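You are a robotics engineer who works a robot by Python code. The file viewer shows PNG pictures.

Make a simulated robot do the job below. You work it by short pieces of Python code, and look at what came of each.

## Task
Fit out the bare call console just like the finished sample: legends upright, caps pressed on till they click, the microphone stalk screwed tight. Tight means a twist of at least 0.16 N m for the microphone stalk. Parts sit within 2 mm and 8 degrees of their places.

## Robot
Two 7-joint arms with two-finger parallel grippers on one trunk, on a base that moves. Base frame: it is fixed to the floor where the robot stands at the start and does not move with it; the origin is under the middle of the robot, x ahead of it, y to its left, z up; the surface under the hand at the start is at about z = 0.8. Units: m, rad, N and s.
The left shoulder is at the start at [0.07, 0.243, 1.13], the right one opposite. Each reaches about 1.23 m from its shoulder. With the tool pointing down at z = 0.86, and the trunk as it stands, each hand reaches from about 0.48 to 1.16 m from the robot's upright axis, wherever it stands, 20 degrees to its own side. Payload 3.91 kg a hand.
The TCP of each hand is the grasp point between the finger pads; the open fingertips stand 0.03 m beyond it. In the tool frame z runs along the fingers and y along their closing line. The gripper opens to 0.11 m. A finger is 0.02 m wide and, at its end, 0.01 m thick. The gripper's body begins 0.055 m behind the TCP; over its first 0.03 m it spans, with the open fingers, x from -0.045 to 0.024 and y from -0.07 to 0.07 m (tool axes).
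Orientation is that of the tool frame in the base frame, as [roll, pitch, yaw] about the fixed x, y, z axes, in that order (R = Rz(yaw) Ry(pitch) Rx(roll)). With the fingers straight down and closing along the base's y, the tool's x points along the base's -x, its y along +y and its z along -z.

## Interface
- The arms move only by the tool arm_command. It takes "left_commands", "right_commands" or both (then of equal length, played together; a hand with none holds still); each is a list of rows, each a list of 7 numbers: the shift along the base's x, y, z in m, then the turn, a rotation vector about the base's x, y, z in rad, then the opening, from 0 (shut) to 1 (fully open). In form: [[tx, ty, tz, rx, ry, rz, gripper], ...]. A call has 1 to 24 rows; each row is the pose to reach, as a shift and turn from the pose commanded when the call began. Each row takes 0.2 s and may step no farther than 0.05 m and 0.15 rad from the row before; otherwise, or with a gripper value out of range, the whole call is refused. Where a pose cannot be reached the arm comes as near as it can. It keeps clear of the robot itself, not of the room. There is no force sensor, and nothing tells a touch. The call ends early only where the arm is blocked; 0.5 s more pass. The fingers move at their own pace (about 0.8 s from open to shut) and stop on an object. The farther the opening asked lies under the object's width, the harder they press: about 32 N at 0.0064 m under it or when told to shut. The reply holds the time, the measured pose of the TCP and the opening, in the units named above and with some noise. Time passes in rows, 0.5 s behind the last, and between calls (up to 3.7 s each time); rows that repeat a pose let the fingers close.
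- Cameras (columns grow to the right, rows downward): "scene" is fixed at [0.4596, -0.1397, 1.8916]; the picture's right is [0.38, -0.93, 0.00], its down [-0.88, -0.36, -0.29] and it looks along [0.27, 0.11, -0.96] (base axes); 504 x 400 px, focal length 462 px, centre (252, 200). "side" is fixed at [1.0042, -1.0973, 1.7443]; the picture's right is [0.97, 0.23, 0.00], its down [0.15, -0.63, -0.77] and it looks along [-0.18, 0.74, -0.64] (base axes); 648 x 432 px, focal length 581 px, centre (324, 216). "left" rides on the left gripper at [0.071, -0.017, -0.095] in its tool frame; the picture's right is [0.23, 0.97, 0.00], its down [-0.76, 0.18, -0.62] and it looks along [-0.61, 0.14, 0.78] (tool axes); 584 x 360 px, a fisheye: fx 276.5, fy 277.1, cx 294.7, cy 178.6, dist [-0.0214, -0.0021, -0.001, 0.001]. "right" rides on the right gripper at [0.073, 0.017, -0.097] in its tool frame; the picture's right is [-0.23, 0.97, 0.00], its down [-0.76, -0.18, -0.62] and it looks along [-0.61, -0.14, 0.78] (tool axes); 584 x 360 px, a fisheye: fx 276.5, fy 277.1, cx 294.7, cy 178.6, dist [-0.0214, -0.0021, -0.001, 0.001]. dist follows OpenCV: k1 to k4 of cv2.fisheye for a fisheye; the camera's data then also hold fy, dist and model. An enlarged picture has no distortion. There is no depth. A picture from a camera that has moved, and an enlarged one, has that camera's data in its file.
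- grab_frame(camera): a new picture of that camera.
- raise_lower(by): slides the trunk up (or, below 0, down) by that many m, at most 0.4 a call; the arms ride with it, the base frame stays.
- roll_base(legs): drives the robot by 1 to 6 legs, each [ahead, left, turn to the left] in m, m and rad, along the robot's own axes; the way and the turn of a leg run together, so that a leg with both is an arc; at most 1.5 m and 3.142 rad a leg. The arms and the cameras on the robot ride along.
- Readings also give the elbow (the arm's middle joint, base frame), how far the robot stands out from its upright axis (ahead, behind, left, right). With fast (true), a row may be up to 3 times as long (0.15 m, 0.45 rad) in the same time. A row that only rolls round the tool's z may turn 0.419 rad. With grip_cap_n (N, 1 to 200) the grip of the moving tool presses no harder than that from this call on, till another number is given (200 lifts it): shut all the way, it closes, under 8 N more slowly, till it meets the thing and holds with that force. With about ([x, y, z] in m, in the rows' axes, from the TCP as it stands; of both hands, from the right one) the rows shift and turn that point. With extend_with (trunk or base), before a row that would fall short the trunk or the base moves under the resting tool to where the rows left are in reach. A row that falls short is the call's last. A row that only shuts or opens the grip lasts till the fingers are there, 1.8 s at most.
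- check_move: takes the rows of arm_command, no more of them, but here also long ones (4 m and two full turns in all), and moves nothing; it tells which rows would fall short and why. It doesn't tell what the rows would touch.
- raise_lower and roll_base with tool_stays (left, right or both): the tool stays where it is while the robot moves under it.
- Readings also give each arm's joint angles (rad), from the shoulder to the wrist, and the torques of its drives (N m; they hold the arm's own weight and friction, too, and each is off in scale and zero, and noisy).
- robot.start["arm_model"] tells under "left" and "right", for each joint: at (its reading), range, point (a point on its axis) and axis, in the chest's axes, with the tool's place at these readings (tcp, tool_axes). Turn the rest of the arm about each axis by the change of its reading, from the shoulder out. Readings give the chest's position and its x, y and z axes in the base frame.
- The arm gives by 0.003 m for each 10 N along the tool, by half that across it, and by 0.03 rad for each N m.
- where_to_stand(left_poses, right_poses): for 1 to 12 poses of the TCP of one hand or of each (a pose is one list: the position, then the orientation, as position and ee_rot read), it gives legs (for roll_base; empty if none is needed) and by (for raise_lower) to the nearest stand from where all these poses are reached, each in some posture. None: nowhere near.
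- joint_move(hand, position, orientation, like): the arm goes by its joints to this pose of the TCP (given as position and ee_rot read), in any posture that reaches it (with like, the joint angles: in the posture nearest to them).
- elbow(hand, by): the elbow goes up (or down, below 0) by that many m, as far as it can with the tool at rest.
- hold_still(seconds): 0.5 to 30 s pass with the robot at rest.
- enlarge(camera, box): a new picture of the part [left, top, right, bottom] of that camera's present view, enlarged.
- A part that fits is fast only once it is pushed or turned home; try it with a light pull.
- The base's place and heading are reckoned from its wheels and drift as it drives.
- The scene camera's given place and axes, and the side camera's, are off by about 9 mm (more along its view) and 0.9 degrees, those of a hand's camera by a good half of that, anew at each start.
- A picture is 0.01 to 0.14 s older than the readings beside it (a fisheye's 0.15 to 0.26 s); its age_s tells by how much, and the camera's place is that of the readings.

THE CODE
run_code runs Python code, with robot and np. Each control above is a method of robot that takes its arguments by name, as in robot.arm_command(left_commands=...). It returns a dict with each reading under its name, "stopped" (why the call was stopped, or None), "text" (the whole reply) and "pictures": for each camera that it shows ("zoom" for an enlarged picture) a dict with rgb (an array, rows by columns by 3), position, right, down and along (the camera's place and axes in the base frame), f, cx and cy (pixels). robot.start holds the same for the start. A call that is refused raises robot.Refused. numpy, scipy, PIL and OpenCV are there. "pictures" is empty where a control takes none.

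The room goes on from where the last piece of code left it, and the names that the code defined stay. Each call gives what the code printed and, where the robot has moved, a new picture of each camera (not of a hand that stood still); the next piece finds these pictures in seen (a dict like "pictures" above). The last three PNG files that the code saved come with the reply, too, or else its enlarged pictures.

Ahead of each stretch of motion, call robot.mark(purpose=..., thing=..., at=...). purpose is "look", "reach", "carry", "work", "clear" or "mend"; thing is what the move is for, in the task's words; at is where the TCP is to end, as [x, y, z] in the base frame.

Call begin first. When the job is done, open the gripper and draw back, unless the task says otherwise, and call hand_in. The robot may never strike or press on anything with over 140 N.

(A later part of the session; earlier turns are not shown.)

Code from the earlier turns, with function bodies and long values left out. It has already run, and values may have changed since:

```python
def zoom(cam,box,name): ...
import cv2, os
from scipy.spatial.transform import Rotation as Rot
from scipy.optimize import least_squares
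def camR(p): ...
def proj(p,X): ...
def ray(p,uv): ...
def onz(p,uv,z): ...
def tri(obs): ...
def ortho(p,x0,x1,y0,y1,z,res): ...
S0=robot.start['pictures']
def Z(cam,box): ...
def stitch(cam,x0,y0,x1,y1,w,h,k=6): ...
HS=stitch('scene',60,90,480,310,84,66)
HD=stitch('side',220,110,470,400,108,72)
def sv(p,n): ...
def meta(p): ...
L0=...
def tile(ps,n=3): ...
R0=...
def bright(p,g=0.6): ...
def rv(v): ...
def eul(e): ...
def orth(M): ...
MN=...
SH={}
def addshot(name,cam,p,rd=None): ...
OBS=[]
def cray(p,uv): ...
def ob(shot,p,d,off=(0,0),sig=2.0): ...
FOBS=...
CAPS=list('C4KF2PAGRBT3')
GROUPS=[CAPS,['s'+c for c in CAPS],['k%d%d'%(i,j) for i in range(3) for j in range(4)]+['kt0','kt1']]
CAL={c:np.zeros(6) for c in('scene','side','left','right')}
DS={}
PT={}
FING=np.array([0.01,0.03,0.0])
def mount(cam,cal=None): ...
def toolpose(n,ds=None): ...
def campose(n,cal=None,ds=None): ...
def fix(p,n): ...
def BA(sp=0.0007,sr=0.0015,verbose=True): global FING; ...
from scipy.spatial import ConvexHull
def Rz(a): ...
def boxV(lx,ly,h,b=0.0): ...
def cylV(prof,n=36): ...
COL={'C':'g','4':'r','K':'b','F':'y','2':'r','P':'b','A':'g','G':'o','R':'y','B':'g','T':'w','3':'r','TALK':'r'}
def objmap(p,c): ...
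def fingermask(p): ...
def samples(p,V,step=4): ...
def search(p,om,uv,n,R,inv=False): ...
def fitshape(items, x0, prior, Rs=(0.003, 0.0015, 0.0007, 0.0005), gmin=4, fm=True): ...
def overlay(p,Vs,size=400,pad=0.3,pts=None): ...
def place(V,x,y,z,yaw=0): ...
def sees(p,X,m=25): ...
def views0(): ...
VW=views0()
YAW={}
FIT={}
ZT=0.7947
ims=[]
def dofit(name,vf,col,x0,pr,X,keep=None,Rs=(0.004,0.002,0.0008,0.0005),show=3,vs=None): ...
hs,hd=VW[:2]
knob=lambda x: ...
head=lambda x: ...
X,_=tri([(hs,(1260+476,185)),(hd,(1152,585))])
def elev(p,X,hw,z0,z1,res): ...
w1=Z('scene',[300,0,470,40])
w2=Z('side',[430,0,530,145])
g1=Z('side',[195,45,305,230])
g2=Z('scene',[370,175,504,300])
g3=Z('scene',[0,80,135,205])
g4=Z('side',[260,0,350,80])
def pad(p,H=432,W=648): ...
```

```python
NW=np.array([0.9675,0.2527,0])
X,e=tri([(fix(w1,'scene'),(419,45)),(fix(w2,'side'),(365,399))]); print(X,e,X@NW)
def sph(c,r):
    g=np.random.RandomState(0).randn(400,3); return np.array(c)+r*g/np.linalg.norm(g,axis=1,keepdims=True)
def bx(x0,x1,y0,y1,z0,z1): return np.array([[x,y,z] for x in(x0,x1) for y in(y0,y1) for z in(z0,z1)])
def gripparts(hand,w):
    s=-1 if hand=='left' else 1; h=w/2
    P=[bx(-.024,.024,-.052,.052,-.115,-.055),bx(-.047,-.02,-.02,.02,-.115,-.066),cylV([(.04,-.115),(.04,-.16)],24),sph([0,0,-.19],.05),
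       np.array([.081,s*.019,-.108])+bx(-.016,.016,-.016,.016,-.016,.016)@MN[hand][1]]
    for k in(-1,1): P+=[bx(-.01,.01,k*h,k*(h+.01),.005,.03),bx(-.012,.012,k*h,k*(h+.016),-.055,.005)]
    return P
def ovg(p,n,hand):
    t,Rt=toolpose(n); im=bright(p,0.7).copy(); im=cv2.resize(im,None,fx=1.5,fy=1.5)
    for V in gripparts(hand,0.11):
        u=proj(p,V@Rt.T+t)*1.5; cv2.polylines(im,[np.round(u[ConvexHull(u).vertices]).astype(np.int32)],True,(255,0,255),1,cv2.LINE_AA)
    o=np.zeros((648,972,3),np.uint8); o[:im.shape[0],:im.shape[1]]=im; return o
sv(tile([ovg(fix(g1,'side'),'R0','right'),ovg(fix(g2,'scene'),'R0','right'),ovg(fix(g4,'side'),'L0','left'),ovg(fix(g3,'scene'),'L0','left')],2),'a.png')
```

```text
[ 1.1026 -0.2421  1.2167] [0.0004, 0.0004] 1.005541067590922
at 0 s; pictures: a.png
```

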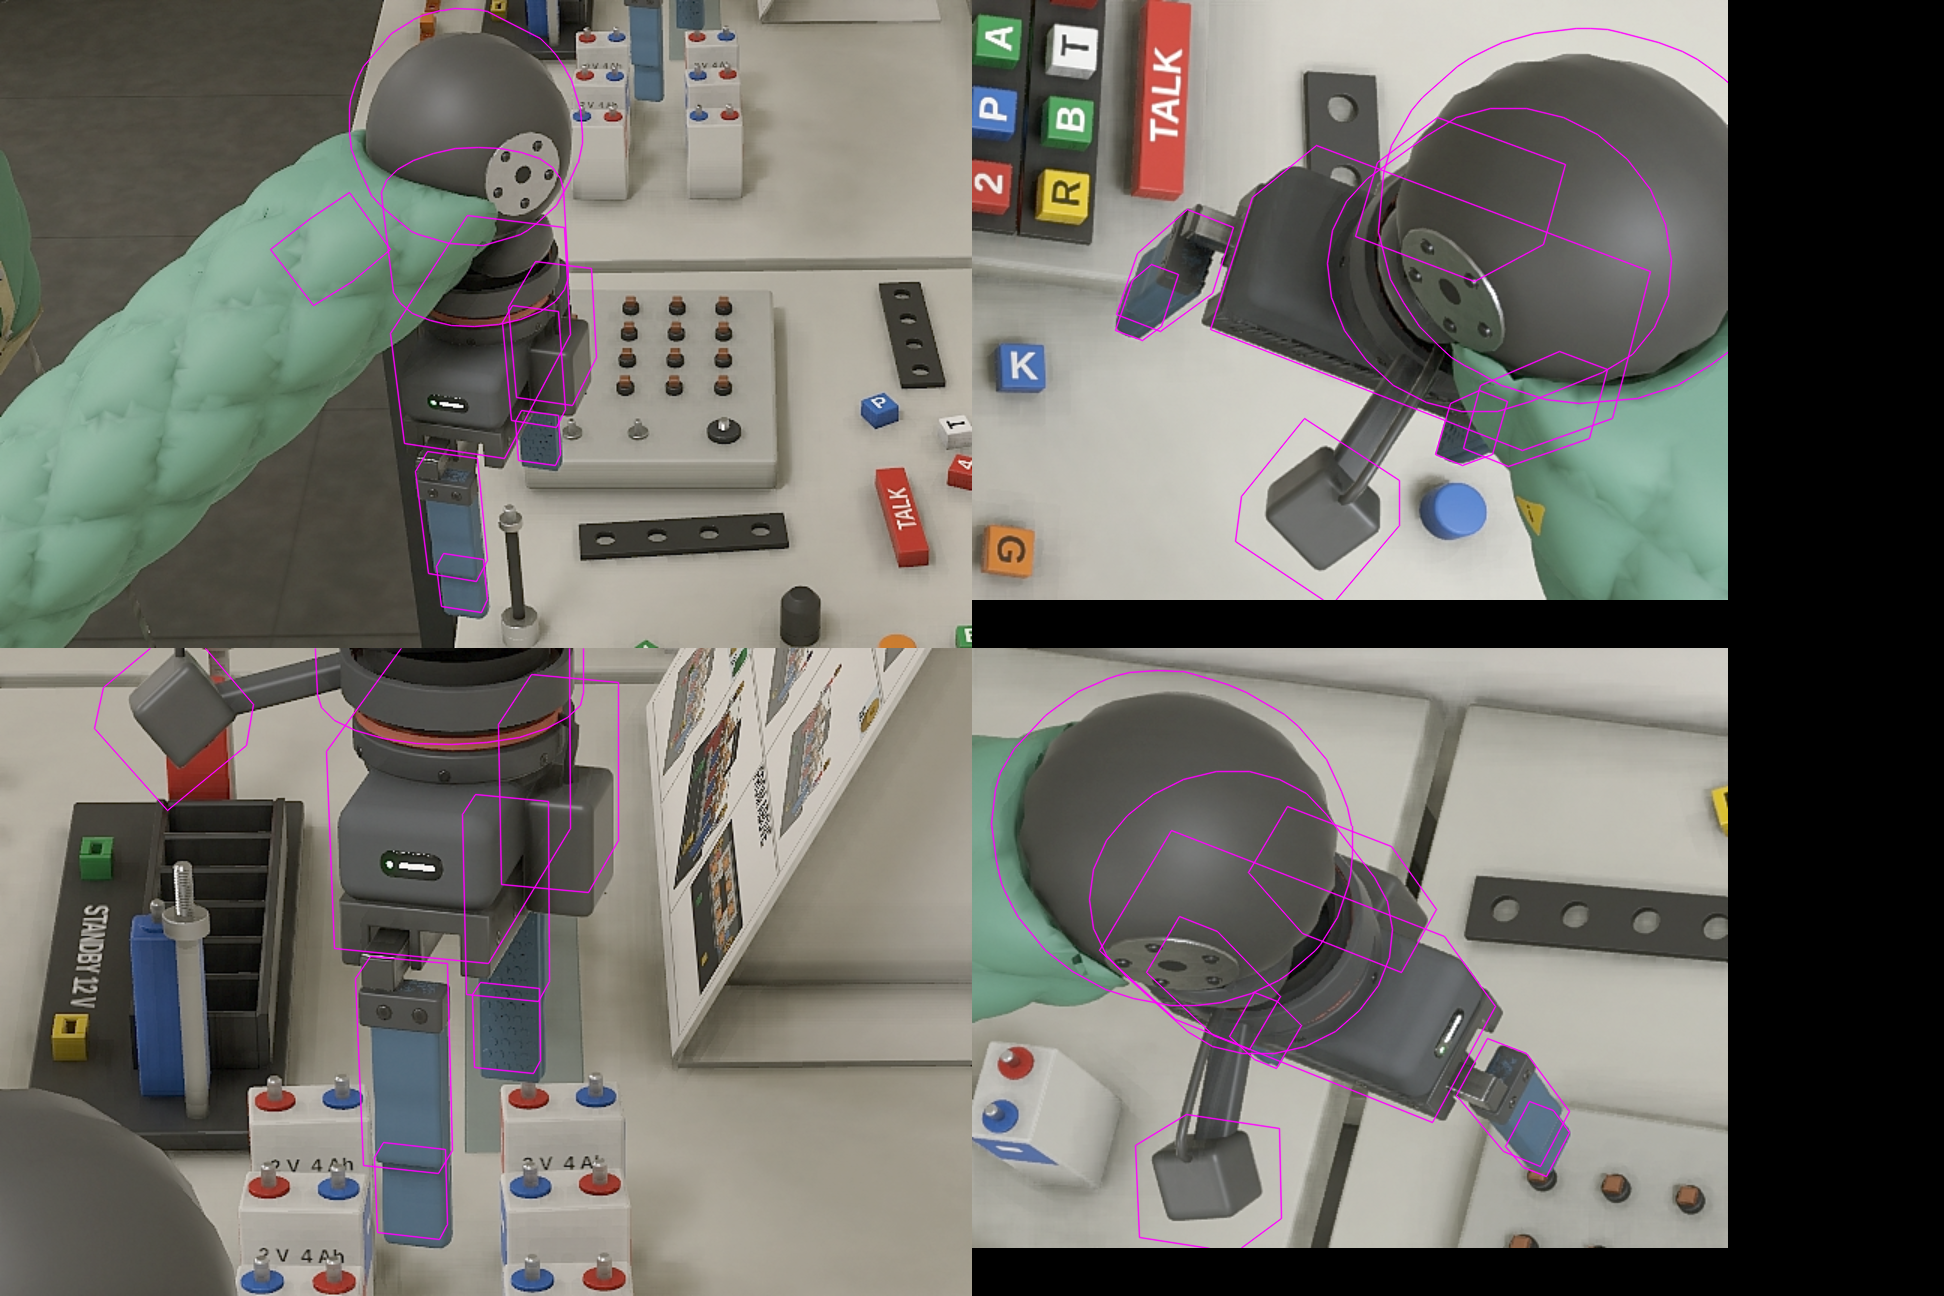

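```python
def zat(cam,X,shot=None,k=6):
    b=fix(S0[cam],cam); uv=proj(b,X)[0]; H,W=b['rgb'].shape[:2]; w,h=W/k,H/k
    x0=int(np.clip(uv[0]-w/2,0,W-w));y0=int(np.clip(uv[1]-h/2,0,H-h))
    return fix(Z(cam,[x0,y0,x0+w,y0+h]),cam)
ims=[];TP=[]
for cam,n,sy in(('side','R0',1),('side','R0',-1),('side','L0',1),('side','L0',-1),('scene','R0',1),('scene','R0',-1),('scene','L0',-1)):
    t,Rt=toolpose(n); V=np.array([[0.0094,sy*.0546,.0302],[-0.0094,sy*.0546,.0302]])@Rt.T+t
    p=zat(cam,V.mean(0)); q=dict(p); q['rgb']=bright(p); uv=proj(p,V); c=uv.mean(0).astype(int); TP.append((cam,n,sy,p,c))
    im=cv2.warpAffine(q['rgb'],np.array([[3,0,180-3*c[0]+1],[0,3,180-3*c[1]+1]],float),(360,360),flags=cv2.INTER_CUBIC)
    for u in (uv-c)*3+180: cv2.circle(im,tuple(np.round(u).astype(int)),2,(255,0,255),-1)
    print(cam,n,sy,(uv-c)*3+180, 'px/mm',3*p['f']/((V.mean(0)-p['position'])@p['along'])/1000)
    ims.append(im)
sv(tile(ims,4),'a.png')
```

```text
side R0 1 [[ 94.0678 168.7302]
 [271.0747 194.4084]] px/mm 9.837769457938478
side R0 -1 [[ 85.2653 166.3104]
 [275.6996 196.2891]] px/mm 10.646619026665402
side L0 1 [[119.7995 174.2761]
 [242.9798 187.1119]] px/mm 6.757652506736363
side L0 -1 [[117.1502 173.1439]
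 [246.6957 187.4037]] px/mm 7.1295116583929
scene R0 1 [[152.8291 269.3077]
 [210.2051  93.8518]] px/mm 10.280836447256796
scene R0 -1 [[155.6255 271.6003]
 [206.6457  90.8579]] px/mm 10.427404975580348
scene L0 -1 [[140.961  260.5699]
 [222.4721 104.7531]] px/mm 9.484447084108586
at 0 s; pictures: a.png
```

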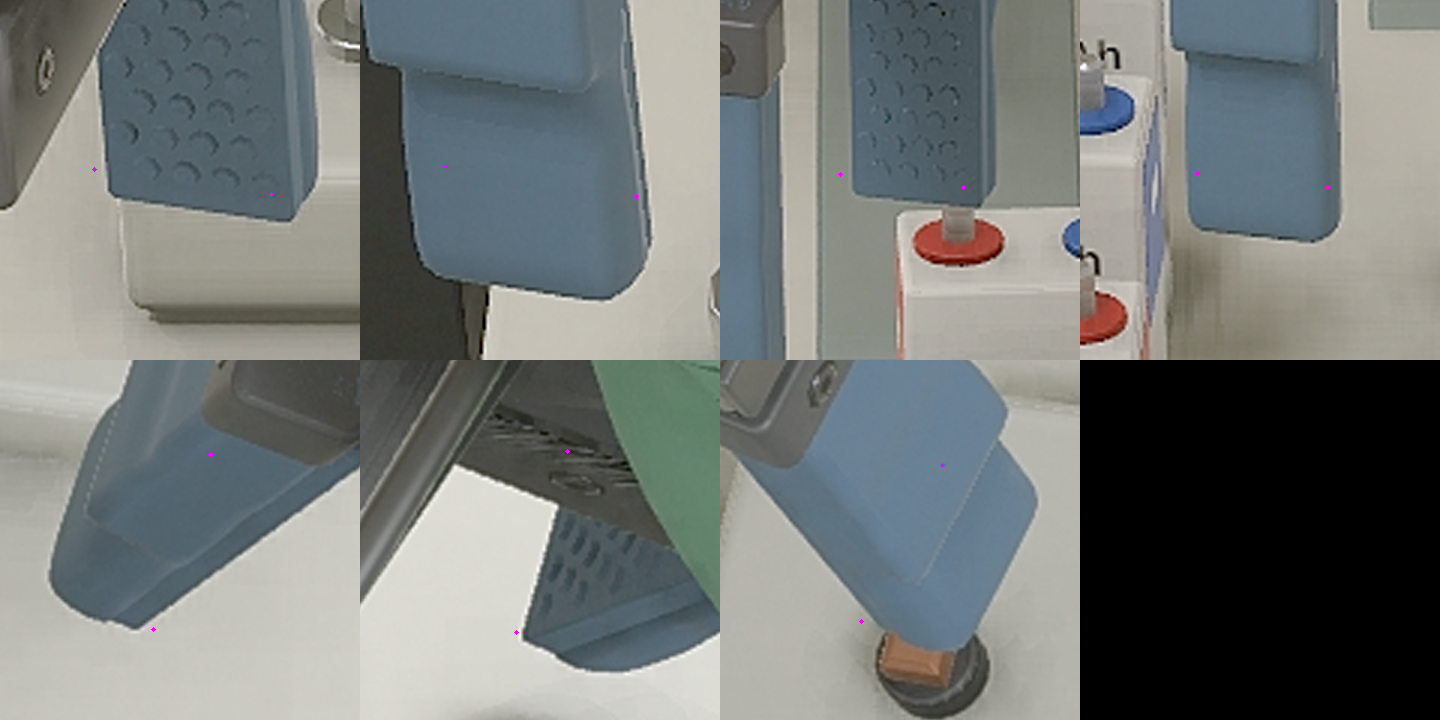

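```python
TOBS=[]
for i,sx,u in((0,1,(109,196)),(0,-1,(291,222)),(2,1,(133,194)),(2,-1,(257,207)),(4,1,(137,270)),(5,1,(162,278))):
    cam,n,sy,p,c=TP[i]; TOBS.append((cam,n,sx,sy,0.11,cray(p,(np.array(u)-180)/3+c)))
def BA(sp=0.0007,sr=0.0015,verbose=True,nfev=30):
    global FING
    names=sorted({o[1] for o in OBS}); cams=list(CAL); hs=[n for n in SH if SH[n]['cam'] in MN and any(o[0]==n for o in OBS)]
    for k in names:
        if k not in PT:
            A=np.zeros((3,3));b=np.zeros(3)
            for o in OBS:
                if o[1]==k:
                    pos,R=campose(o[0]); d=o[2]@R; M=np.eye(3)-np.outer(d,d);A+=M;b+=M@pos
            A[2,2]+=1e-3;b[2]+=1e-3*0.83; PT[k]=np.linalg.solve(A,b)
    x0=np.concatenate([CAL[c] for c in cams]+[DS.get(n,np.zeros(6)) for n in hs]+[FING]+[PT[k] for k in names])
    shots=sorted({o[0] for o in OBS}); si=np.array([shots.index(o[0]) for o in OBS]); pi=np.array([names.index(o[1]) for o in OBS]); D=np.array([o[2] for o in OBS]); SG=np.array([o[3] for o in OBS])
    E1=np.cross(D,[0,1,0]);E1/=np.linalg.norm(E1,axis=1,keepdims=True);E2=np.cross(D,E1)
    gi=[[names.index(k) for k in g if k in names] for g in GROUPS]
    def un(x):
        cal={c:x[6*i:6*i+6] for i,c in enumerate(cams)}; o=24
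        ds={n:x[o+6*i:o+6*i+6] for i,n in enumerate(hs)}; o+=6*len(hs)
        return cal,ds,x[o:o+3],x[o+3:].reshape(-1,3)
    def f(x):
        cal,ds,fg,P=un(x); cp=[campose(n,cal,ds) for n in shots]
        C=np.array([c[0] for c in cp])[si];RR=np.array([c[1] for c in cp])[si]
        v=np.einsum('nij,nj->ni',RR,P[pi]-C); v/=np.linalg.norm(v,axis=1,keepdims=True)
        r=[(v*E1).sum(1)/SG,(v*E2).sum(1)/SG]
        for c in cams: r.append(cal[c]/(np.array([.006]*3+[.006]*3) if c in MN else np.array([.009]*3+[.012]*3)))
        for n in hs: r.append(ds[n]/np.array([sp]*3+[sr]*3))
        r.append((fg-[0.01,0.03,0.0005])/[.001,.0003,.001])
        mm={c:mount(c,cal) for c in MN}
        for c,sx,sy,w,d in FOBS:
            m,M=mm[c]; v=M@(np.array([sx*fg[0],sy*(w/2+fg[2]),fg[1]])-m); r.append(np.cross(v/np.linalg.norm(v),d)/0.0012)
        for c,n,sx,sy,w,d in TOBS:
            t,Rt=toolpose(n,ds); pos,R=cp[shots.index(c)]; v=R@(Rt@np.array([sx*fg[0],sy*(w/2+fg[2]),fg[1]])+t-pos); r.append(np.cross(v/np.linalg.norm(v),d)/0.0003)
        for g in gi:
            if g: z=P[g,2]; r.append((z-z.mean())/0.0002)
        return np.concatenate(r)
    res=least_squares(f,x0,loss='soft_l1',f_scale=2,x_scale=1e-3,max_nfev=nfev,ftol=1e-5)
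    cal,ds,FING,P=un(res.x); CAL.update(cal);DS.update(ds);PT.update(dict(zip(names,P)))
    e=np.hypot(res.fun[:len(OBS)],res.fun[len(OBS):2*len(OBS)])
    if verbose:
        print('rms',np.sqrt((e**2).mean()),'worst',[(OBS[i][0],OBS[i][1],round(float(e[i]),1)) for i in np.argsort(-e)[:6]])
        for c in cams: print(c,CAL[c]*1000)
        for n in hs: print(n,DS[n]*1000)
        print('fing',FING)
    return res
PT0={k:v.copy() for k,v in PT.items()}
res=BA()
for k in('F','G','k00','k23','s3'): print(k,PT[k],(PT[k]-PT0[k])*1000)
print(res.fun[2*len(OBS)+24+12+3:][:42])
```

```text
rms 0.378489810778751 worst [('R0', 'sA', 1.1), ('scene', 'stalktop', 1.0), ('R0', 'sP', 0.9), ('R0', 'TALK', 0.8), ('L0', 'A', 0.8), ('side', 'T', 0.7)]
scene [ 8.3427  3.929   0.9847 -3.2087 -9.1062 -1.2695]
side [ 5.4479  2.733  -4.899  10.8154 -6.6354 -2.7405]
left [  9.8033  -5.67   -10.2199   2.4022   1.5821   4.6424]
right [ 3.2184  0.2336 -5.4988 -1.4982 -0.1939  3.8776]
L0 [ 0.3481  0.0254  0.2451 -0.3674 -0.3524  0.4557]
R0 [-0.4347 -0.065  -0.2215 -0.4283  0.2684  0.6091]
fing [0.0096 0.03   0.0008]
F [0.9087 0.2931 0.8147] [-2.3272 -0.8909  4.5243]
G [ 0.6688 -0.3192  0.8147] [-1.5479  0.6727  4.5254]
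k00 [0.6755 0.2849 0.8417] [-1.7022 -0.8824  4.5724]
k23 [0.6278 0.1568 0.8417] [-1.5172 -0.3865  4.5692]
s3 [ 0.9459 -0.2553  0.8516] [-2.3291  0.5763  4.2862]
[-0.0091  0.1793  0.0423 -0.3961 -0.068  -0.1426  0.5062  0.0783 -0.1837 -0.3614 -0.1616  0.1167  0.2731 -0.2569  0.0675 -0.2908  0.1389 -0.0869 -0.9239
  0.2511  0.4207  1.0957 -0.1566 -0.4405 -0.107  -0.1098 -0.0189 -0.0401  0.1459  0.0055 -0.0712  0.2471  0.067  -0.0494 -0.3666 -0.1036 -0.47   -0.2903
  0.1601  0.3011  0.2833 -0.1671]
at 0 s; pictures: none, as the robot has not moved
```

```python
print('poster',onz(fix(g4,'side'),[(452,279)],0.8),'battery',onz(fix(g1,'side'),[(400,132),(476,132)],0.8))
VW=views0(); hs,hd=VW[:2]
ZT=0.7997; ZC=ZT+0.030
CAPV=boxV(.0216,.0216,.015,.0007); BARV=boxV(.0216,.0996,.015,.0007); STRV=boxV(.152,.037,.005); KNOBV=cylV([(.0128,0),(.0128,.0175),(.0118,.0185)]); HEADV=cylV([(.0139,0),(.0139,.0295),(.0092,.0365)])
STEMV=boxV(.008,.008,.006,.001)
OBJ={}  # name -> dict(V,col,pose=[x,y,zbottom,yaw])
def setobj(n,V,col,x0,X,vs=None,yaw=True):
    vs=vs or [p for p in VW if sees(p,X) and p['f']>500]
    x,inf=fitshape([(p,lambda x:place(V,*x),col) for p in vs],x0,[.005,.005,.0005,.1 if yaw else 1e-5],(.002,.001,.0005),fm=col not in 'bk')
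    OBJ[n]={'V':V,'col':col,'pose':x}; print(n,x,round(np.degrees(x[3]),1),inf['n'],inf['med'])
sh=np.array([-.002,0])
for c in CAPS: setobj(c,CAPV,COL[c],[*PT[c][:2],ZT,FIT[c][2]],PT[c])
setobj('TALK',BARV,'r',[*PT['TALK'][:2],ZT,FIT['TALK'][2]],PT['TALK'])
for n in('st1','st2','st3'): setobj(n,STRV,'k',[*(FIT[n][:2]+sh),ZT,FIT[n][2]],[*FIT[n][:2],ZT],vs=[hd,VW[10]] if n=='st3' else None)
for n,V,c in(('ko',KNOBV,'o'),('kb',KNOBV,'b'),('head',HEADV,'k')): setobj(n,V,c,[*(FIT[n][:2]+sh),ZT,0],[*FIT[n][:2],ZT],yaw=False)
def patch(p,X,yaw,hu,hv,res):
    # rows: legend down; columns: legend right
    up=np.array([np.cos(yaw),np.sin(yaw),0]); rt=np.array([np.sin(yaw),-np.cos(yaw),0])
    a=np.arange(-round(hu/res),round(hu/res)+1)*res; b=np.arange(-round(hv/res),round(hv/res)+1)*res; A,B=np.meshgrid(a,b)
    uv=proj(p,np.array(X)+A.ravel()[:,None]*rt-B.ravel()[:,None]*up).reshape(A.shape+(2,)).astype(np.float32)
    return cv2.remap(p['rgb'],uv[...,0]-.5,uv[...,1]-.5,cv2.INTER_CUBIC)
def ink(im,c):
    I=im.astype(np.float32); return I.min(2) if COL[c] in 'rgb' else -I.max(2)
TPL={}
for c in CAPS+['TALK']:
    x=OBJ[c]['pose']; TPL[c]=patch(hs,[x[0],x[1],ZT+.015],x[3],.030 if c=='TALK' else .0088,.0088,.0002)
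sv(cv2.resize(np.hstack([TPL[c] for c in CAPS+['TALK']]),None,fx=1.3,fy=1.3),'a.png')
def findleg(p,c,X,yaw,R=0.005):
    hu=.030 if c=='TALK' else .0088; res=.0002
    im=patch(p,X,yaw,hu+R,.0088+R,res); m=cv2.matchTemplate(cv2.GaussianBlur(ink(im,c),(0,0),1.),ink(TPL[c],c),cv2.TM_CCOEFF_NORMED)
    i,j=np.unravel_index(m.argmax(),m.shape)
    if not(0<i<m.shape[0]-1 and 0<j<m.shape[1]-1): return None,0
    di=.5*(m[i-1,j]-m[i+1,j])/(m[i-1,j]-2*m[i,j]+m[i+1,j]); dj=.5*(m[i,j-1]-m[i,j+1])/(m[i,j-1]-2*m[i,j]+m[i,j+1])
    a=(j+dj-(m.shape[1]-1)/2)*res; b=(i+di-(m.shape[0]-1)/2)*res
    return np.array(X)+a*np.array([np.sin(yaw),-np.cos(yaw),0])-b*np.array([np.cos(yaw),np.sin(yaw),0]),float(m[i,j])
d=PT['sF']+PT['sG']+PT['s3']-PT['sC']-PT['s2']-PT['sR']; SYAW=np.arctan2(d[1],d[0])+np.pi/2
d=sum(PT['k%d3'%i]-PT['k%d0'%i] for i in range(3)); TH=np.arctan2(d[1],d[0])+np.pi/2; print(np.degrees([SYAW,TH]))
LM={}  # active landmarks: name -> (kind, legend, yaw)
for c in CAPS+['TALK']: LM[c]=('leg',c,OBJ[c]['pose'][3]); LM['s'+c]=('leg',c,SYAW)
for k in GROUPS[2]: LM[k]=('stem',None,TH)
def finddet(p,k,R=0.004):
    kind,c,yaw=LM[k]; X=PT[k]
    if kind=='leg':
        Y,s=findleg(p,c,X,yaw,R); return Y if s>0.9 else None
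    x,inf=fitshape([(p,lambda x:place(STEMV,x[0],x[1],X[2]-.006,yaw),'s')],X[:2],[.01,.01],(R*.7,.001,.0005),gmin=6)
    if x is None: return None
    full=len(samples(p,place(STEMV,x[0],x[1],X[2]-.006,yaw)))
    if inf['n']<0.8*full or inf['med']>1.3: return None
    return np.array([x[0],x[1],X[2]])
def detect(shot,pics,R=0.004,skip=()):
    out=[]; ps=[fix(p,shot) for p in pics]
    for k in LM:
        if k in skip: continue
        X=PT[k]; cand=[]
        for p in ps:
            dep=(X-p['position'])@p['along']
            if dep<0.03: continue
            sc=p['f']/dep
            if sc>1500 and sees(p,X,sc*(.010 if LM[k][0]=='leg' else .007)): cand.append((sc,p))
        for sc,p in sorted(cand,key=lambda t:-t[0])[:2]:
            Y=finddet(p,k,R)
            if Y is not None:
                v=Y-p['position']; dist=np.linalg.norm(v); out.append((shot,k,camR(p)@v/dist,max(0.00008,0.3/sc)/dist)); break
    return out
new=detect('scene',[HS])+detect('side',[HD])+detect('L0',L0)+detect('R0',R0)
from collections import Counter
print(Counter(o[0] for o in new))
OBS0=list(OBS); OBS[:]=new+[o for o in OBS0 if o[1] in('stud','shb','sho','stalktop')]
res=BA()
print(sorted(set(LM)-{o[1] for o in new}))
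```

```text
poster [[0.5743 0.8812 0.8   ]] battery [[0.5099 0.4895 0.8   ]
 [0.6118 0.5134 0.8   ]]
C [ 0.997  -0.0286  0.7995 -1.3294] -76.2 86 0.39
4 [ 0.8979  0.1434  0.7998 -1.7262] -98.9 158 0.82
K [ 0.7565 -0.2966  0.7997  0.3615] 20.7 174 0.84
F [0.9093 0.2936 0.7997 0.6914] 39.6 167 0.53
2 [ 0.9558  0.1035  0.7996 -1.0106] -57.9 120 0.6
P [0.8207 0.208  0.7996 2.323 ] 133.1 134 0.46
A [ 0.7177 -0.1173  0.7997  2.6193] 150.1 121 0.59
G [ 0.6692 -0.3192  0.7998 -1.3227] -75.8 187 1.18
R [ 0.7365 -0.2486  0.7998  0.6937] 39.7 176 0.82
B [ 0.9312 -0.0482  0.7995  1.8271] 104.7 95 0.51
T [ 0.8832  0.1934  0.7996 -2.6551] -152.1 141 0.86
3 [ 0.6826 -0.179   0.7998 -0.4609] -26.4 100 0.44
TALK [ 0.8592  0.0793  0.801  -2.7897] -159.8 344 0.7
st1 [ 0.8261  0.3293  0.7996 -1.2726] -72.9 535 0.94
st2 [ 0.7072  0.0263  0.7993 -2.8178] -161.4 871 1.3
st3 [ 0.8955 -0.4257  0.7994 -2.825 ] -161.9 573 0.65
ko [ 0.8824 -0.0747  0.7997 -0.    ] -0.0 142 0.29
kb [ 0.7688 -0.5141  0.7996 -0.    ] -0.0 195 0.35
head [ 0.812  -0.0577  0.7995  0.    ] 0.0 215 0.58
[104.585   13.2129]
Counter({'scene': 36, 'side': 35, 'L0': 18, 'R0': 12})
rms 1.0485000991783466 worst [('L0', 'k12', 8.2), ('scene', 'k12', 3.3), ('scene', 'k23', 2.5), ('scene', 'kt1', 2.1), ('scene', 'k21', 1.8), ('L0', 'k21', 1.6)]
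scene [ 7.2967  2.5607  0.3526 -4.9799 -8.2643 -0.7855]
side [ 3.9123  2.7279 -5.9176 10.2248 -8.0203 -1.3056]
left [  9.7614  -5.7916 -10.1251   2.6554   0.9258   3.7451]
right [ 3.1673  0.2422 -5.2484 -1.0329 -0.2392  4.5181]
L0 [ 0.3254  0.0502  0.417  -0.0393 -0.3553 -0.0573]
R0 [-0.396  -0.082  -0.3811 -0.5208  0.2435  1.1336]
fing [0.0096 0.03   0.0007]
['s3', 's4', 'sA']
at 0 s; pictures: a.png
```

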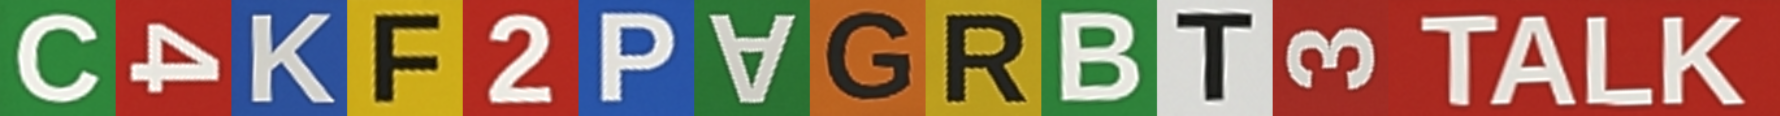

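```python
VW=views0(); hs,hd=VW[:2]
x,inf=fitshape([(p,lambda x:place(boxV(x[4],x[5],.015,.0007),*x[:4]),'r') for p in (hs,hd)],[*OBJ['TALK']['pose'][:2],ZT,OBJ['TALK']['pose'][3],.022,.1],[.005,.005,.0002,.1,.005,.005],(.003,.002,.001,.0005)); print(x,inf['med'])
BARV=boxV(x[4],x[5],.015,.0007); OBJ['TALK']={'V':BARV,'col':'r','pose':x[:4]}
for c in CAPS: setobj(c,CAPV,COL[c],OBJ[c]['pose'],PT[c],vs=[hs,hd])
for c in CAPS+['TALK']:
    hu=.030 if c=='TALK' else .0088
    TPL[c]=patch(hs,PT['s'+c],SYAW,hu,.0088,.0002); x=OBJ[c]['pose']
    sc=[findleg(hs,c,[x[0],x[1],ZT+.015],x[3]+k*np.pi/2,.003)[1] for k in range(4)]
    x[3]=(x[3]+np.argmax(sc)*np.pi/2+np.pi)%(2*np.pi)-np.pi; print(c,np.round(sc,2),round(np.degrees(x[3]),1))
    TPL[c]=patch(hs,[x[0],x[1],ZT+.015],x[3],hu,.0088,.0002); LM[c]=('leg',c,x[3])
sv(cv2.resize(np.hstack([TPL[c] for c in CAPS+['TALK']]),None,fx=1.3,fy=1.3),'a.png')
new=detect('scene',[HS])+detect('side',[HD])+detect('L0',L0)+detect('R0',R0)
OBS[:]=[o for o in new if o[:2]!=('L0','k12')]+[o for o in OBS0 if o[1] in('stud','shb','sho','stalktop')]
res=BA()
UPV=np.array([np.cos(TH),np.sin(TH),0]); RTV=np.array([np.sin(TH),-np.cos(TH),0])
for k in GROUPS[2]+['stud','shb','sho']: print(k,np.round([(PT[k]-PT['k00'])@RTV*1000,(PT[k]-PT['k00'])@UPV*1000,PT[k][2]*1000],2))
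u=np.array([np.cos(SYAW),np.sin(SYAW),0]); r_=np.array([np.sin(SYAW),-np.cos(SYAW),0])
for k in GROUPS[1]+['sTALK']: print(k,np.round([(PT[k]-PT['sC'])@r_*1000,(PT[k]-PT['sC'])@u*1000,PT[k][2]*1000],2))
print(PT['F'],PT['TALK'])
```

```text
[ 0.8599  0.0799  0.7998 -2.7892  0.0213  0.0993] 0.11
C [ 0.9972 -0.0281  0.7999 -1.3299] -76.2 86 0.48
4 [ 0.8981  0.1438  0.7998 -1.7121] -98.1 88 0.54
K [ 0.7569 -0.2965  0.7998  0.3605] 20.7 106 0.44
F [0.9095 0.294  0.7997 0.6959] 39.9 86 0.47
2 [ 0.956   0.1039  0.8    -1.0106] -57.9 90 0.56
P [0.8209 0.2083 0.7998 2.3237] 133.1 87 0.41
A [ 0.7181 -0.1171  0.7997  2.6162] 149.9 86 0.48
G [ 0.6693 -0.3192  0.7999 -1.3195] -75.6 108 0.38
R [ 0.7369 -0.2485  0.7999  0.6923] 39.7 104 0.41
B [ 0.9315 -0.0479  0.7999  1.8264] 104.6 95 0.5
T [ 0.8834  0.1939  0.7996 -2.6531] -152.0 83 0.44
3 [ 0.6831 -0.1788  0.7998 -0.4597] -26.3 100 0.5
C [0.99 0.7  0.73 0.71] -76.2
4 [0.52 0.   0.52 0.99] 171.9
K [0.99 0.51 0.53 0.51] 20.7
F [0.99 0.49 0.23 0.47] 39.9
2 [0.99 0.21 0.75 0.2 ] -57.9
P [0.99 0.54 0.43 0.54] 133.1
A [0.  0.5 1.  0.5] -30.1
G [1.   0.71 0.75 0.71] -75.6
R [0.98 0.43 0.58 0.41] 39.7
B [0.99 0.41 0.86 0.41] 104.6
T [0.99 0.06 0.61 0.06] -152.0
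3 [0.   1.   0.35 0.74] 63.7
TALK [0.99 0.   0.   0.  ] -159.8
rms 0.5808465204936077 worst [('scene', 'k23', 3.0), ('side', 'k23', 1.9), ('side', 'k21', 1.8), ('L0', 'k20', 1.7), ('scene', 'k20', 1.4), ('side', 'k20', 1.1)]
scene [ 6.8386  2.5051  0.3398 -5.398  -8.3562 -0.579 ]
side [ 3.9134  2.665  -5.6273 10.3651 -8.074  -1.1   ]
left [  9.7077  -5.7975 -10.0206   2.7237   0.8244   3.8455]
right [ 3.1985  0.2167 -5.2019 -0.7504 -0.422   4.5477]
L0 [ 0.3585  0.051   0.3748 -0.0495 -0.3588  0.0453]
R0 [-0.4277 -0.0821 -0.3414 -0.5857  0.2256  1.1037]
fing [0.0096 0.03   0.0007]
k00 [  0.     0.   842.15]
k01 [ 37.99  -0.01 842.22]
k02 [ 75.95  -0.04 842.26]
k03 [113.9    0.03 842.21]
k10 [  0.02 -37.98 842.15]
k11 [ 38.05 -38.03 842.28]
k12 [ 75.97 -38.05 842.22]
k13 [113.92 -37.98 842.23]
k20 [  0.03 -75.8  842.23]
k21 [ 38.06 -75.72 842.26]
k22 [ 76.04 -75.99 842.26]
k23 [113.76 -75.8  842.32]
kt0 [  27.07 -122.04  842.23]
kt1 [  86.99 -121.83  842.25]
stud [170.78   0.79 842.29]
shb [171.15 -64.27 841.85]
sho [ 171.06 -113.98  841.82]
sC [  0.     0.   851.61]
s4 [ 37.7    0.03 851.61]
sK [ 75.7   -0.07 851.62]
sF [113.59  -0.1  851.63]
s2 [ -0.03 -37.9  851.62]
sP [ 37.69 -38.01 851.61]
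sA [ 75.62 -38.12 851.61]
sG [113.73 -38.01 851.61]
sR [ -0.29 -75.97 851.59]
sB [ 37.59 -76.06 851.61]
sT [ 75.83 -75.96 851.6 ]
s3 [113.69 -75.88 851.61]
sTALK [  56.69 -121.86  851.57]
[0.9095 0.294  0.8149] [0.8599 0.08   0.8148]
at 0 s; pictures: a.png
```

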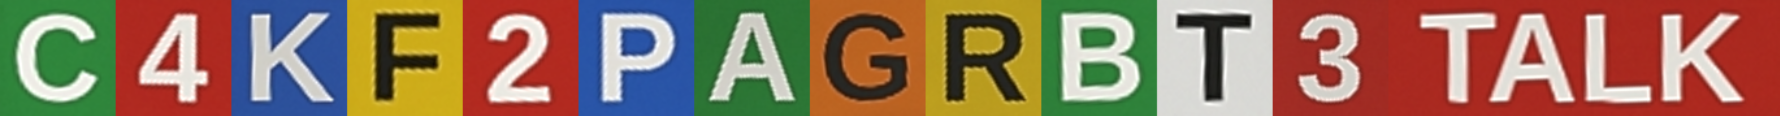

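```python
D=np.radians
RD0=np.diag([-1.,1,-1])
def Rtool(psi,tau=0): return Rz(psi)@RD0@rv([0,-tau,0])
CMD={h:np.r_[toolpose(n)[0],0,0,0.11] for h,n in(('left','L0'),('right','R0'))}  # x y z psi tau width
LAST=dict(robot.start)
def conframe():
    ks=['k%d%d'%(i,j) for i in range(3) for j in range(4)]+['kt0','kt1']; U=np.array([[.038*j,-.038*i] for i in range(3) for j in range(4)]+[[.027,-.122],[.087,-.122]])
    P=np.array([PT[k][:2] for k in ks])
    f=lambda x:(x[:2]+U[:,:1]*[np.sin(x[2]),-np.cos(x[2])]+U[:,1:]*[np.cos(x[2]),np.sin(x[2])]-P).ravel()
    return least_squares(f,[*P[0],TH]).x
CON=conframe()
def con(u,v): return CON[:2]+u*np.array([np.sin(CON[2]),-np.cos(CON[2])])+v*np.array([np.cos(CON[2]),np.sin(CON[2])])
SLOT={c:(.038*(i%4),-.038*(i//4)) for i,c in enumerate(CAPS)}; SLOT.update({'TALK':(.057,-.122),'kb':(.171,-.064),'ko':(.171,-.114),'stalk':(.171,.001),'head':(.171,.001)})
STALKV=np.vstack([cylV([(.013,0),(.013,.021)],12),cylV([(.0045,z) for z in np.arange(.021,.115,.008)],8),cylV([(.008,.101),(.008,.106),(.004,.115)],12)])
OBJ['stalk']={'V':STALKV,'col':'k','pose':np.r_[PT['stalktop'][:2],ZT,0]}
def dense(V):
    lo,hi=V.min(0),V.max(0)
    if len(V)>20: return V
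    g=[np.linspace(a,b,max(2,int((b-a)/.005)+1)) for a,b in zip(lo,hi)]; return np.array(np.meshgrid(*g)).reshape(3,-1).T
def obstacles(ignore=()):
    O={n:place(dense(o['V']),*o['pose']) for n,o in OBJ.items() if n not in ignore}
    O['console']=np.array([[*con(u,v),ZC] for u in np.arange(-.03,.205,.006) for v in np.arange(-.15,.04,.006)])
    O['posts']=np.vstack([np.vstack([place(cylV([(.007,-.006)],12),*PT[k]),place(STEMV,*(PT[k]-[0,0,.006]),TH)]) for k in GROUPS[2]]+[place(cylV([(.004,0),(.013 if k=='stud' else .008,-.007)],12),*PT[k]) for k in('stud','shb','sho')])
    u=np.array([np.cos(SYAW),np.sin(SYAW),0]); r_=np.array([np.sin(SYAW),-np.cos(SYAW),0])
    O['sample']=np.array([PT['sC']+a*r_+b*u-[0,0,0 if(-.012<a<.186 and -.135<b<.012) else .021] for a in np.arange(-.033,.205,.006) for b in np.arange(-.152,.04,.006)])
    O['sstalk']=place(cylV([(.014,z) for z in np.arange(0,.15,.006)],12),0.982,-0.1665,ZC)
    O['batt']=dense(bx(.45,.68,.47,.75,.8,.9)[::1]*[1,1,1])[::37]
    return {k:v for k,v in O.items() if k not in ignore}
def gboxes(hand,w):
    s=-1 if hand=='left' else 1; h=w/2
    B=[('body',-.024,.024,-.052,.052,-.115,-.055),('box',-.046,-.02,-.02,.02,-.10,-.06),('wrist',-.04,.04,-.04,.04,-.16,-.10),('cam',.03,.10,s*.019-.02,s*.019+.02,-.13,-.087)]
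    for k in(-1,1): B+=[('tip',-.01,.01,*sorted((k*h,k*(h+.01))),.008,.03),('finger',-.012,.012,*sorted((k*h,k*(h+.016))),-.055,.008)]
    return B
def clear(hand,q,O,held=None):
    R=Rtool(q[3],q[4]); out={}; B=gboxes(hand,q[5])
    if held is not None: B=B+[('held',*held)]
    lo=np.array([b[1::2] for b in B]);hi=np.array([b[2::2] for b in B])
    for n,P in O.items():
        P=P[np.linalg.norm(P-q[:3],axis=1)<.22]
        if not len(P): continue
        L=(P-q[:3])@R; dd=np.maximum(lo[:,None]-L,L-hi[:,None]); d=np.linalg.norm(np.maximum(dd,0),axis=2)+np.minimum(dd.max(2),0)
        out[n]=(d.min(),B[d.min(1).argmin()][0])
    w=[(1.005-((bx(*b[1:])@R.T+q[:3])@NW).max(),b[0]) for b in B if b[0]!='wrist']+[(1.005-(q[:3]-z*R[:,2])@NW-r,'wrist') for z,r in((.19,.045),(.11,.038))]
    out['wall']=min(w); return out
def minclear(hand,Q,ignore=(),held=None,lim=0.02):
    O=obstacles(ignore); best={}
    for i,q in enumerate(Q):
        for n,(d,p) in clear(hand,q,O,held).items():
            if d<lim and(n not in best or d<best[n][0]): best[n]=(d,p,i)
    return {n:(round(float(d)*1000,1),p,i) for n,(d,p,i) in best.items()}
def curve(W,rad=0.04):
    W=[np.array(w,float) for w in W]; met=lambda a,b:max(np.linalg.norm(a[:3]-b[:3]),np.hypot(*(a[3:5]-b[3:5]))/3,1e-9)
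    rad=np.broadcast_to(rad,max(len(W)-2,1)); P=[W[0]]
    for i in range(1,len(W)-1):
        a,b,c=W[i-1:i+2]; A=b+(a-b)*min(.5 if i>1 else .7,rad[i-1]/met(a,b)); C=b+(c-b)*min(.5 if i<len(W)-2 else .7,rad[i-1]/met(b,c))
        P+=[P[-1]+(A-P[-1])*t for t in np.linspace(0,1,30)[1:]]
        P+=[(1-t)**2*A+2*t*(1-t)*b+t*t*C for t in np.linspace(0,1,30)[1:]]
    P+=[P[-1]+(W[-1]-P[-1])*t for t in np.linspace(0,1,30)[1:]]
    return np.array(P)
def timed(P,v=0.046,w=0.143,n=None,ease=(2,3)):
    d=np.diff(P,axis=0); s=np.r_[0,np.cumsum(np.maximum(np.maximum(np.linalg.norm(d[:,:3],axis=1)/v,np.hypot(d[:,3],d[:,4])/w),1e-9))]
    def prof(n):
        i=np.arange(n); return np.minimum(1,np.minimum((i+1)/(ease[0]+.6),((n-i)/(ease[1]+.8))**1.4))
    m=1
    while prof(m).sum()<s[-1]: m+=1
    m=max(m,n or 0); p=np.cumsum(prof(m)); p=p/p[-1]*s[-1]
    return np.array([np.interp(p,s,P[:,k]) for k in range(6)]).T
def rows(q0,Q):
    R0_=Rtool(q0[3],q0[4]); out=[]
    for q in Q: out.append([*(q[:3]-q0[:3]),*Rot.from_matrix(Rtool(q[3],q[4])@R0_.T).as_rotvec(),float(np.clip(q[5]/0.11,0,1))])
    return np.array(out).tolist()
LOG=[]
def play(plan,**kw):
    global LAST
    n=max(len(Q) for Q in plan.values()); plan={h:np.vstack([Q,np.repeat(np.array(Q)[-1:],n-len(Q),0)]) for h,Q in plan.items()}
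    assert n<=24,n
    r=robot.arm_command(**{h+'_commands':rows(CMD[h],Q) for h,Q in plan.items()},**kw); LAST=r
    if r['stopped']: print('STOPPED',r['stopped'],r['text']); raise RuntimeError('stopped')
    for h,Q in plan.items():
        CMD[h]=np.array(Q[-1]); e=(np.array(r[h+'_position'])-CMD[h][:3])*1000; er=Rot.from_matrix(eul(r[h+'_ee_rot'])@Rtool(*CMD[h][3:5]).T).as_rotvec()*1000
        print('t',r['t'],h,'n',n,'cmd',CMD[h][:3],round(np.degrees(CMD[h][3]),1),'err',np.round(e,1),np.round(er,1),'w',r[h+'_grip_width'])
    LOG.append((dict(CMD),{k:v for k,v in r.items() if k!='pictures'})); return r
def chk(hand,W):
    Q=[];q=CMD[hand]
    for w in W:
        w=np.array(w,float); k=int(abs(w[3]-q[3])/2.5)+1; Q+=[q+(w-q)*(i+1)/k for i in range(k)]; q=w
    r=robot.check_move(**{hand+'_commands':rows(CMD[hand],Q)}); return r['text']
def Qp(xy,z,psi,tau=0,w=.04): return np.array([xy[0],xy[1],z,D(psi),D(tau),w])
print(CON,np.degrees(CON[2]))
plan={'F':('left',39.9,12),'2':('left',32.1,12),'C':('left',13.8,12),'B':('left',14.6,0),'4':('left',-8.1,0),'T':('left',-62,0),'P':('left',43.1,0),'TALK':('left',-69.8,0),
      'A':('right',-30.1,0),'3':('right',-26.3,0),'R':('right',-50.3,0),'K':('right',-69.3,0),'G':('right',-75.6,0)}
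for c,(h,ps,ta) in plan.items():
    o=OBJ[c]['pose']; dl=(np.degrees(TH-o[3])+180)%360-180
    g=Qp(o[:2],ZT+.034,ps,ta,.036); g[:3]=np.r_[o[:2],ZT+.004]-.03*Rtool(g[3],g[4])[:,2]
    pl=Qp(con(*SLOT[c]),.88,ps+dl,ta)
    print(c,h,ps,round(ps+dl,1),minclear(h,[g],ignore=(c,),lim=.04),'|',chk(h,[g+[0,0,.05,0,0,0],g,g+[0,0,.08,0,0,0],pl+[0,0,.03,0,0,0],pl]))
```

```text
[0.676  0.2856 0.2309] 13.229253372756876
F left 39.9 13.2 {'st1': (29.1, 'finger', 0), 'wall': (18.5, 'box', 0)} | every row is in reach
2 left 32.1 103.2 {'4': (20.1, 'finger', 0), 'wall': (22.7, 'box', 0)} | every row is in reach
C left 13.8 103.2 {'wall': (20.7, 'box', 0)} | every row is in reach
B left 14.6 -76.8 {'ko': (30.9, 'finger', 0)} | every row is in reach
4 left -8.1 -166.8 {'2': (37.3, 'finger', 0), 'T': (11.9, 'tip', 0), 'TALK': (23.3, 'finger', 0)} | every row is in reach
T left -62 103.2 {'4': (26.5, 'tip', 0), 'P': (24.6, 'finger', 0), 'TALK': (39.2, 'finger', 0)} | every row is in reach
P left 43.1 -76.8 {'T': (20.5, 'finger', 0), 'st1': (26.5, 'tip', 0)} | every row is in reach
TALK left -69.8 103.2 {'4': (33.0, 'finger', 0)} | every row is in reach
A right -30.1 13.2 {'3': (27.7, 'finger', 0), 'stalk': (31.0, 'cam', 0)} | right hand would fall short: row 4, 5 (row 4: the arm would meet the other arm; short by 0.054 m and 0.122 rad; the last pose is in reach with the trunk moved by 0.1 m; with extend_with the robot looks for a place from which the rows are in reach)
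3 right -26.3 -76.7 {'A': (27.7, 'finger', 0), 'stalk': (6.0, 'cam', 0)} | right hand would fall short: row 4, 5 (row 4: the arm would meet the other arm; short by 0.011 m and 0.035 rad; the last pose is in reach with the trunk moved by 0.05 m; with extend_with the robot looks for a place from which the rows are in reach)
R right -50.3 -76.8 {'K': (25.9, 'tip', 0), 'sample': (18.4, 'finger', 0)} | right hand would fall short: row 4, 5 (row 4: the arm would meet the other arm; short by 0.13 m and 0.122 rad; the last pose is in reach with the trunk moved by 0.05 m; with extend_with the robot looks for a place from which the rows are in reach)
K right -69.3 -76.7 {'R': (29.8, 'tip', 0), 'sample': (12.2, 'finger', 0)} | right hand would fall short: row 4, 5 (row 4: the arm would meet the other arm; short by 0.034 m and 0.017 rad; the last pose is in reach with the trunk moved by 0.05 m; with extend_with the robot looks for a place from which the rows are in reach)
G right -75.6 13.2 {} | right hand would fall short: row 4, 5 (row 4: the arm would meet the other arm; short by 0.017 m and 0.052 rad; the last pose is in reach with the trunk moved by 0.05 m; with extend_with the robot looks for a place from which the rows are in reach)
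at 0 s; pictures: scene, side
```

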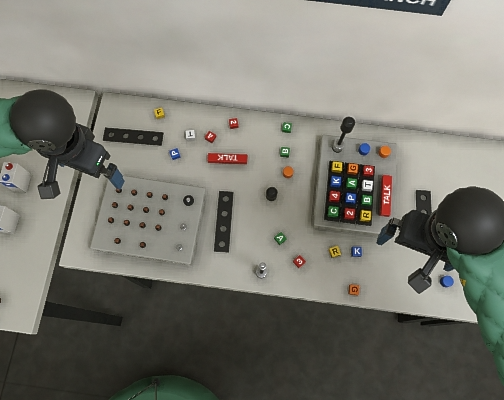

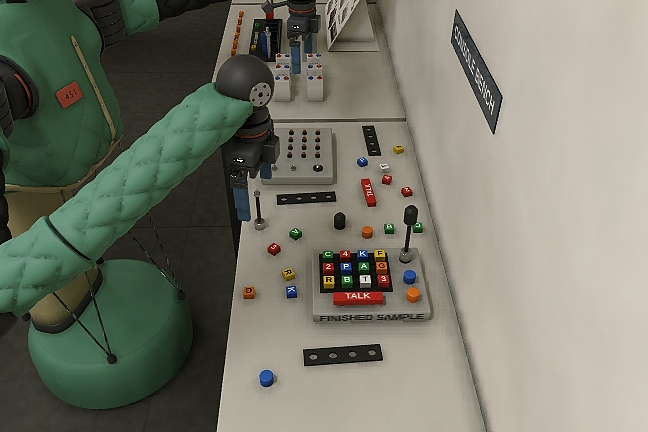

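```python
PICS={}
def tiles(hand):
    B=[[x,y,x+130,y+130] for y in(0,105) for x in(110,230,350)]
    return [Z(hand,b) for b in B]
def pnp(name,obs,sp=0.002,sr=0.004):
    D_=np.array([o[2] for o in obs]);SG=np.array([o[3] for o in obs]);P=np.array([PT[o[1]] for o in obs])
    def f(d):
        pos,R=campose(name,None,{name:d}); v=(P-pos)@R.T; dist=np.linalg.norm(v,axis=1,keepdims=True)
        return np.r_[(np.cross(v/dist,D_)/np.hypot(SG[:,None],0.0001/dist)).ravel(),d/np.array([sp]*3+[sr]*3)]
    r=least_squares(f,DS.get(name,np.zeros(6)),loss='soft_l1',f_scale=1.5,x_scale=1e-3); DS[name]=r.x
    return np.linalg.norm(r.fun[:-6].reshape(-1,3),axis=1)
CMDAT={}
def look(hand,name,extra=(),skip=()):
    ps=tiles(hand)+[Z(hand,b) for b in extra]; addshot(name,hand,ps[0],LAST); PICS[name]=ps; CMDAT[name]=CMD[hand].copy()
    obs=detect(name,ps,R=0.005,skip=skip)
    if len(obs)>=2:
        e=pnp(name,obs); obs=detect(name,ps,R=0.002,skip=skip); e=pnp(name,obs)
        bad=[o[1] for o,x in zip(obs,e) if x>4]; obs=[o for o,x in zip(obs,e) if x<=4]; e=pnp(name,obs); OBS.extend(obs)
        print(name,'marks',[o[1] for o in obs],'bad',bad,'rms',round(float(np.sqrt((e**2).mean())),2))
    else: print(name,'too few marks',[o[1] for o in obs])
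    report(name); return [fix(p,name) for p in ps]
def report(name):
    t,R=toolpose(name); q=CMDAT[name]; s=SH[name]
    print(name,'seen-cmd',np.round((t-q[:3])*1000,2),np.round(Rot.from_matrix(R@Rtool(q[3],q[4]).T).as_rotvec()*1000,1),'pic-cmd',np.round((s['t_pic']-q[:3])*1000,2),'rd-cmd',np.round((s['t_rd']-q[:3])*1000,2))
o=OBJ['st1']['pose']; hov=Qp(o[:2],0.872,np.degrees(o[3]),0,.054)
Q=timed(curve([CMD['left'],hov+[0,0,.07,0,0,0],hov],0.07)); print(len(Q),minclear('left',Q))
robot.mark(purpose='reach',thing='black strip for the top key row',at=[float(o[0]),float(o[1]),0.831])
play({'left':Q})
ps=look('left','L1'); sv(tile(ps),'a.png')
```

```text
13 {}
t 4.0 left n 13 cmd [0.8261 0.3293 0.872 ] -72.9 err [0.8 0.8 1.8] [ 2.4 -0.9  1. ] w 0.0541
L1 too few marks []
L1 seen-cmd [0.32 1.86 1.63] [ 1.4 -1.5  1.3] pic-cmd [-0.18  2.87  1.45] rd-cmd [0.81 0.85 1.8 ]
at 4 s; pictures: scene, left, side, a.png
```

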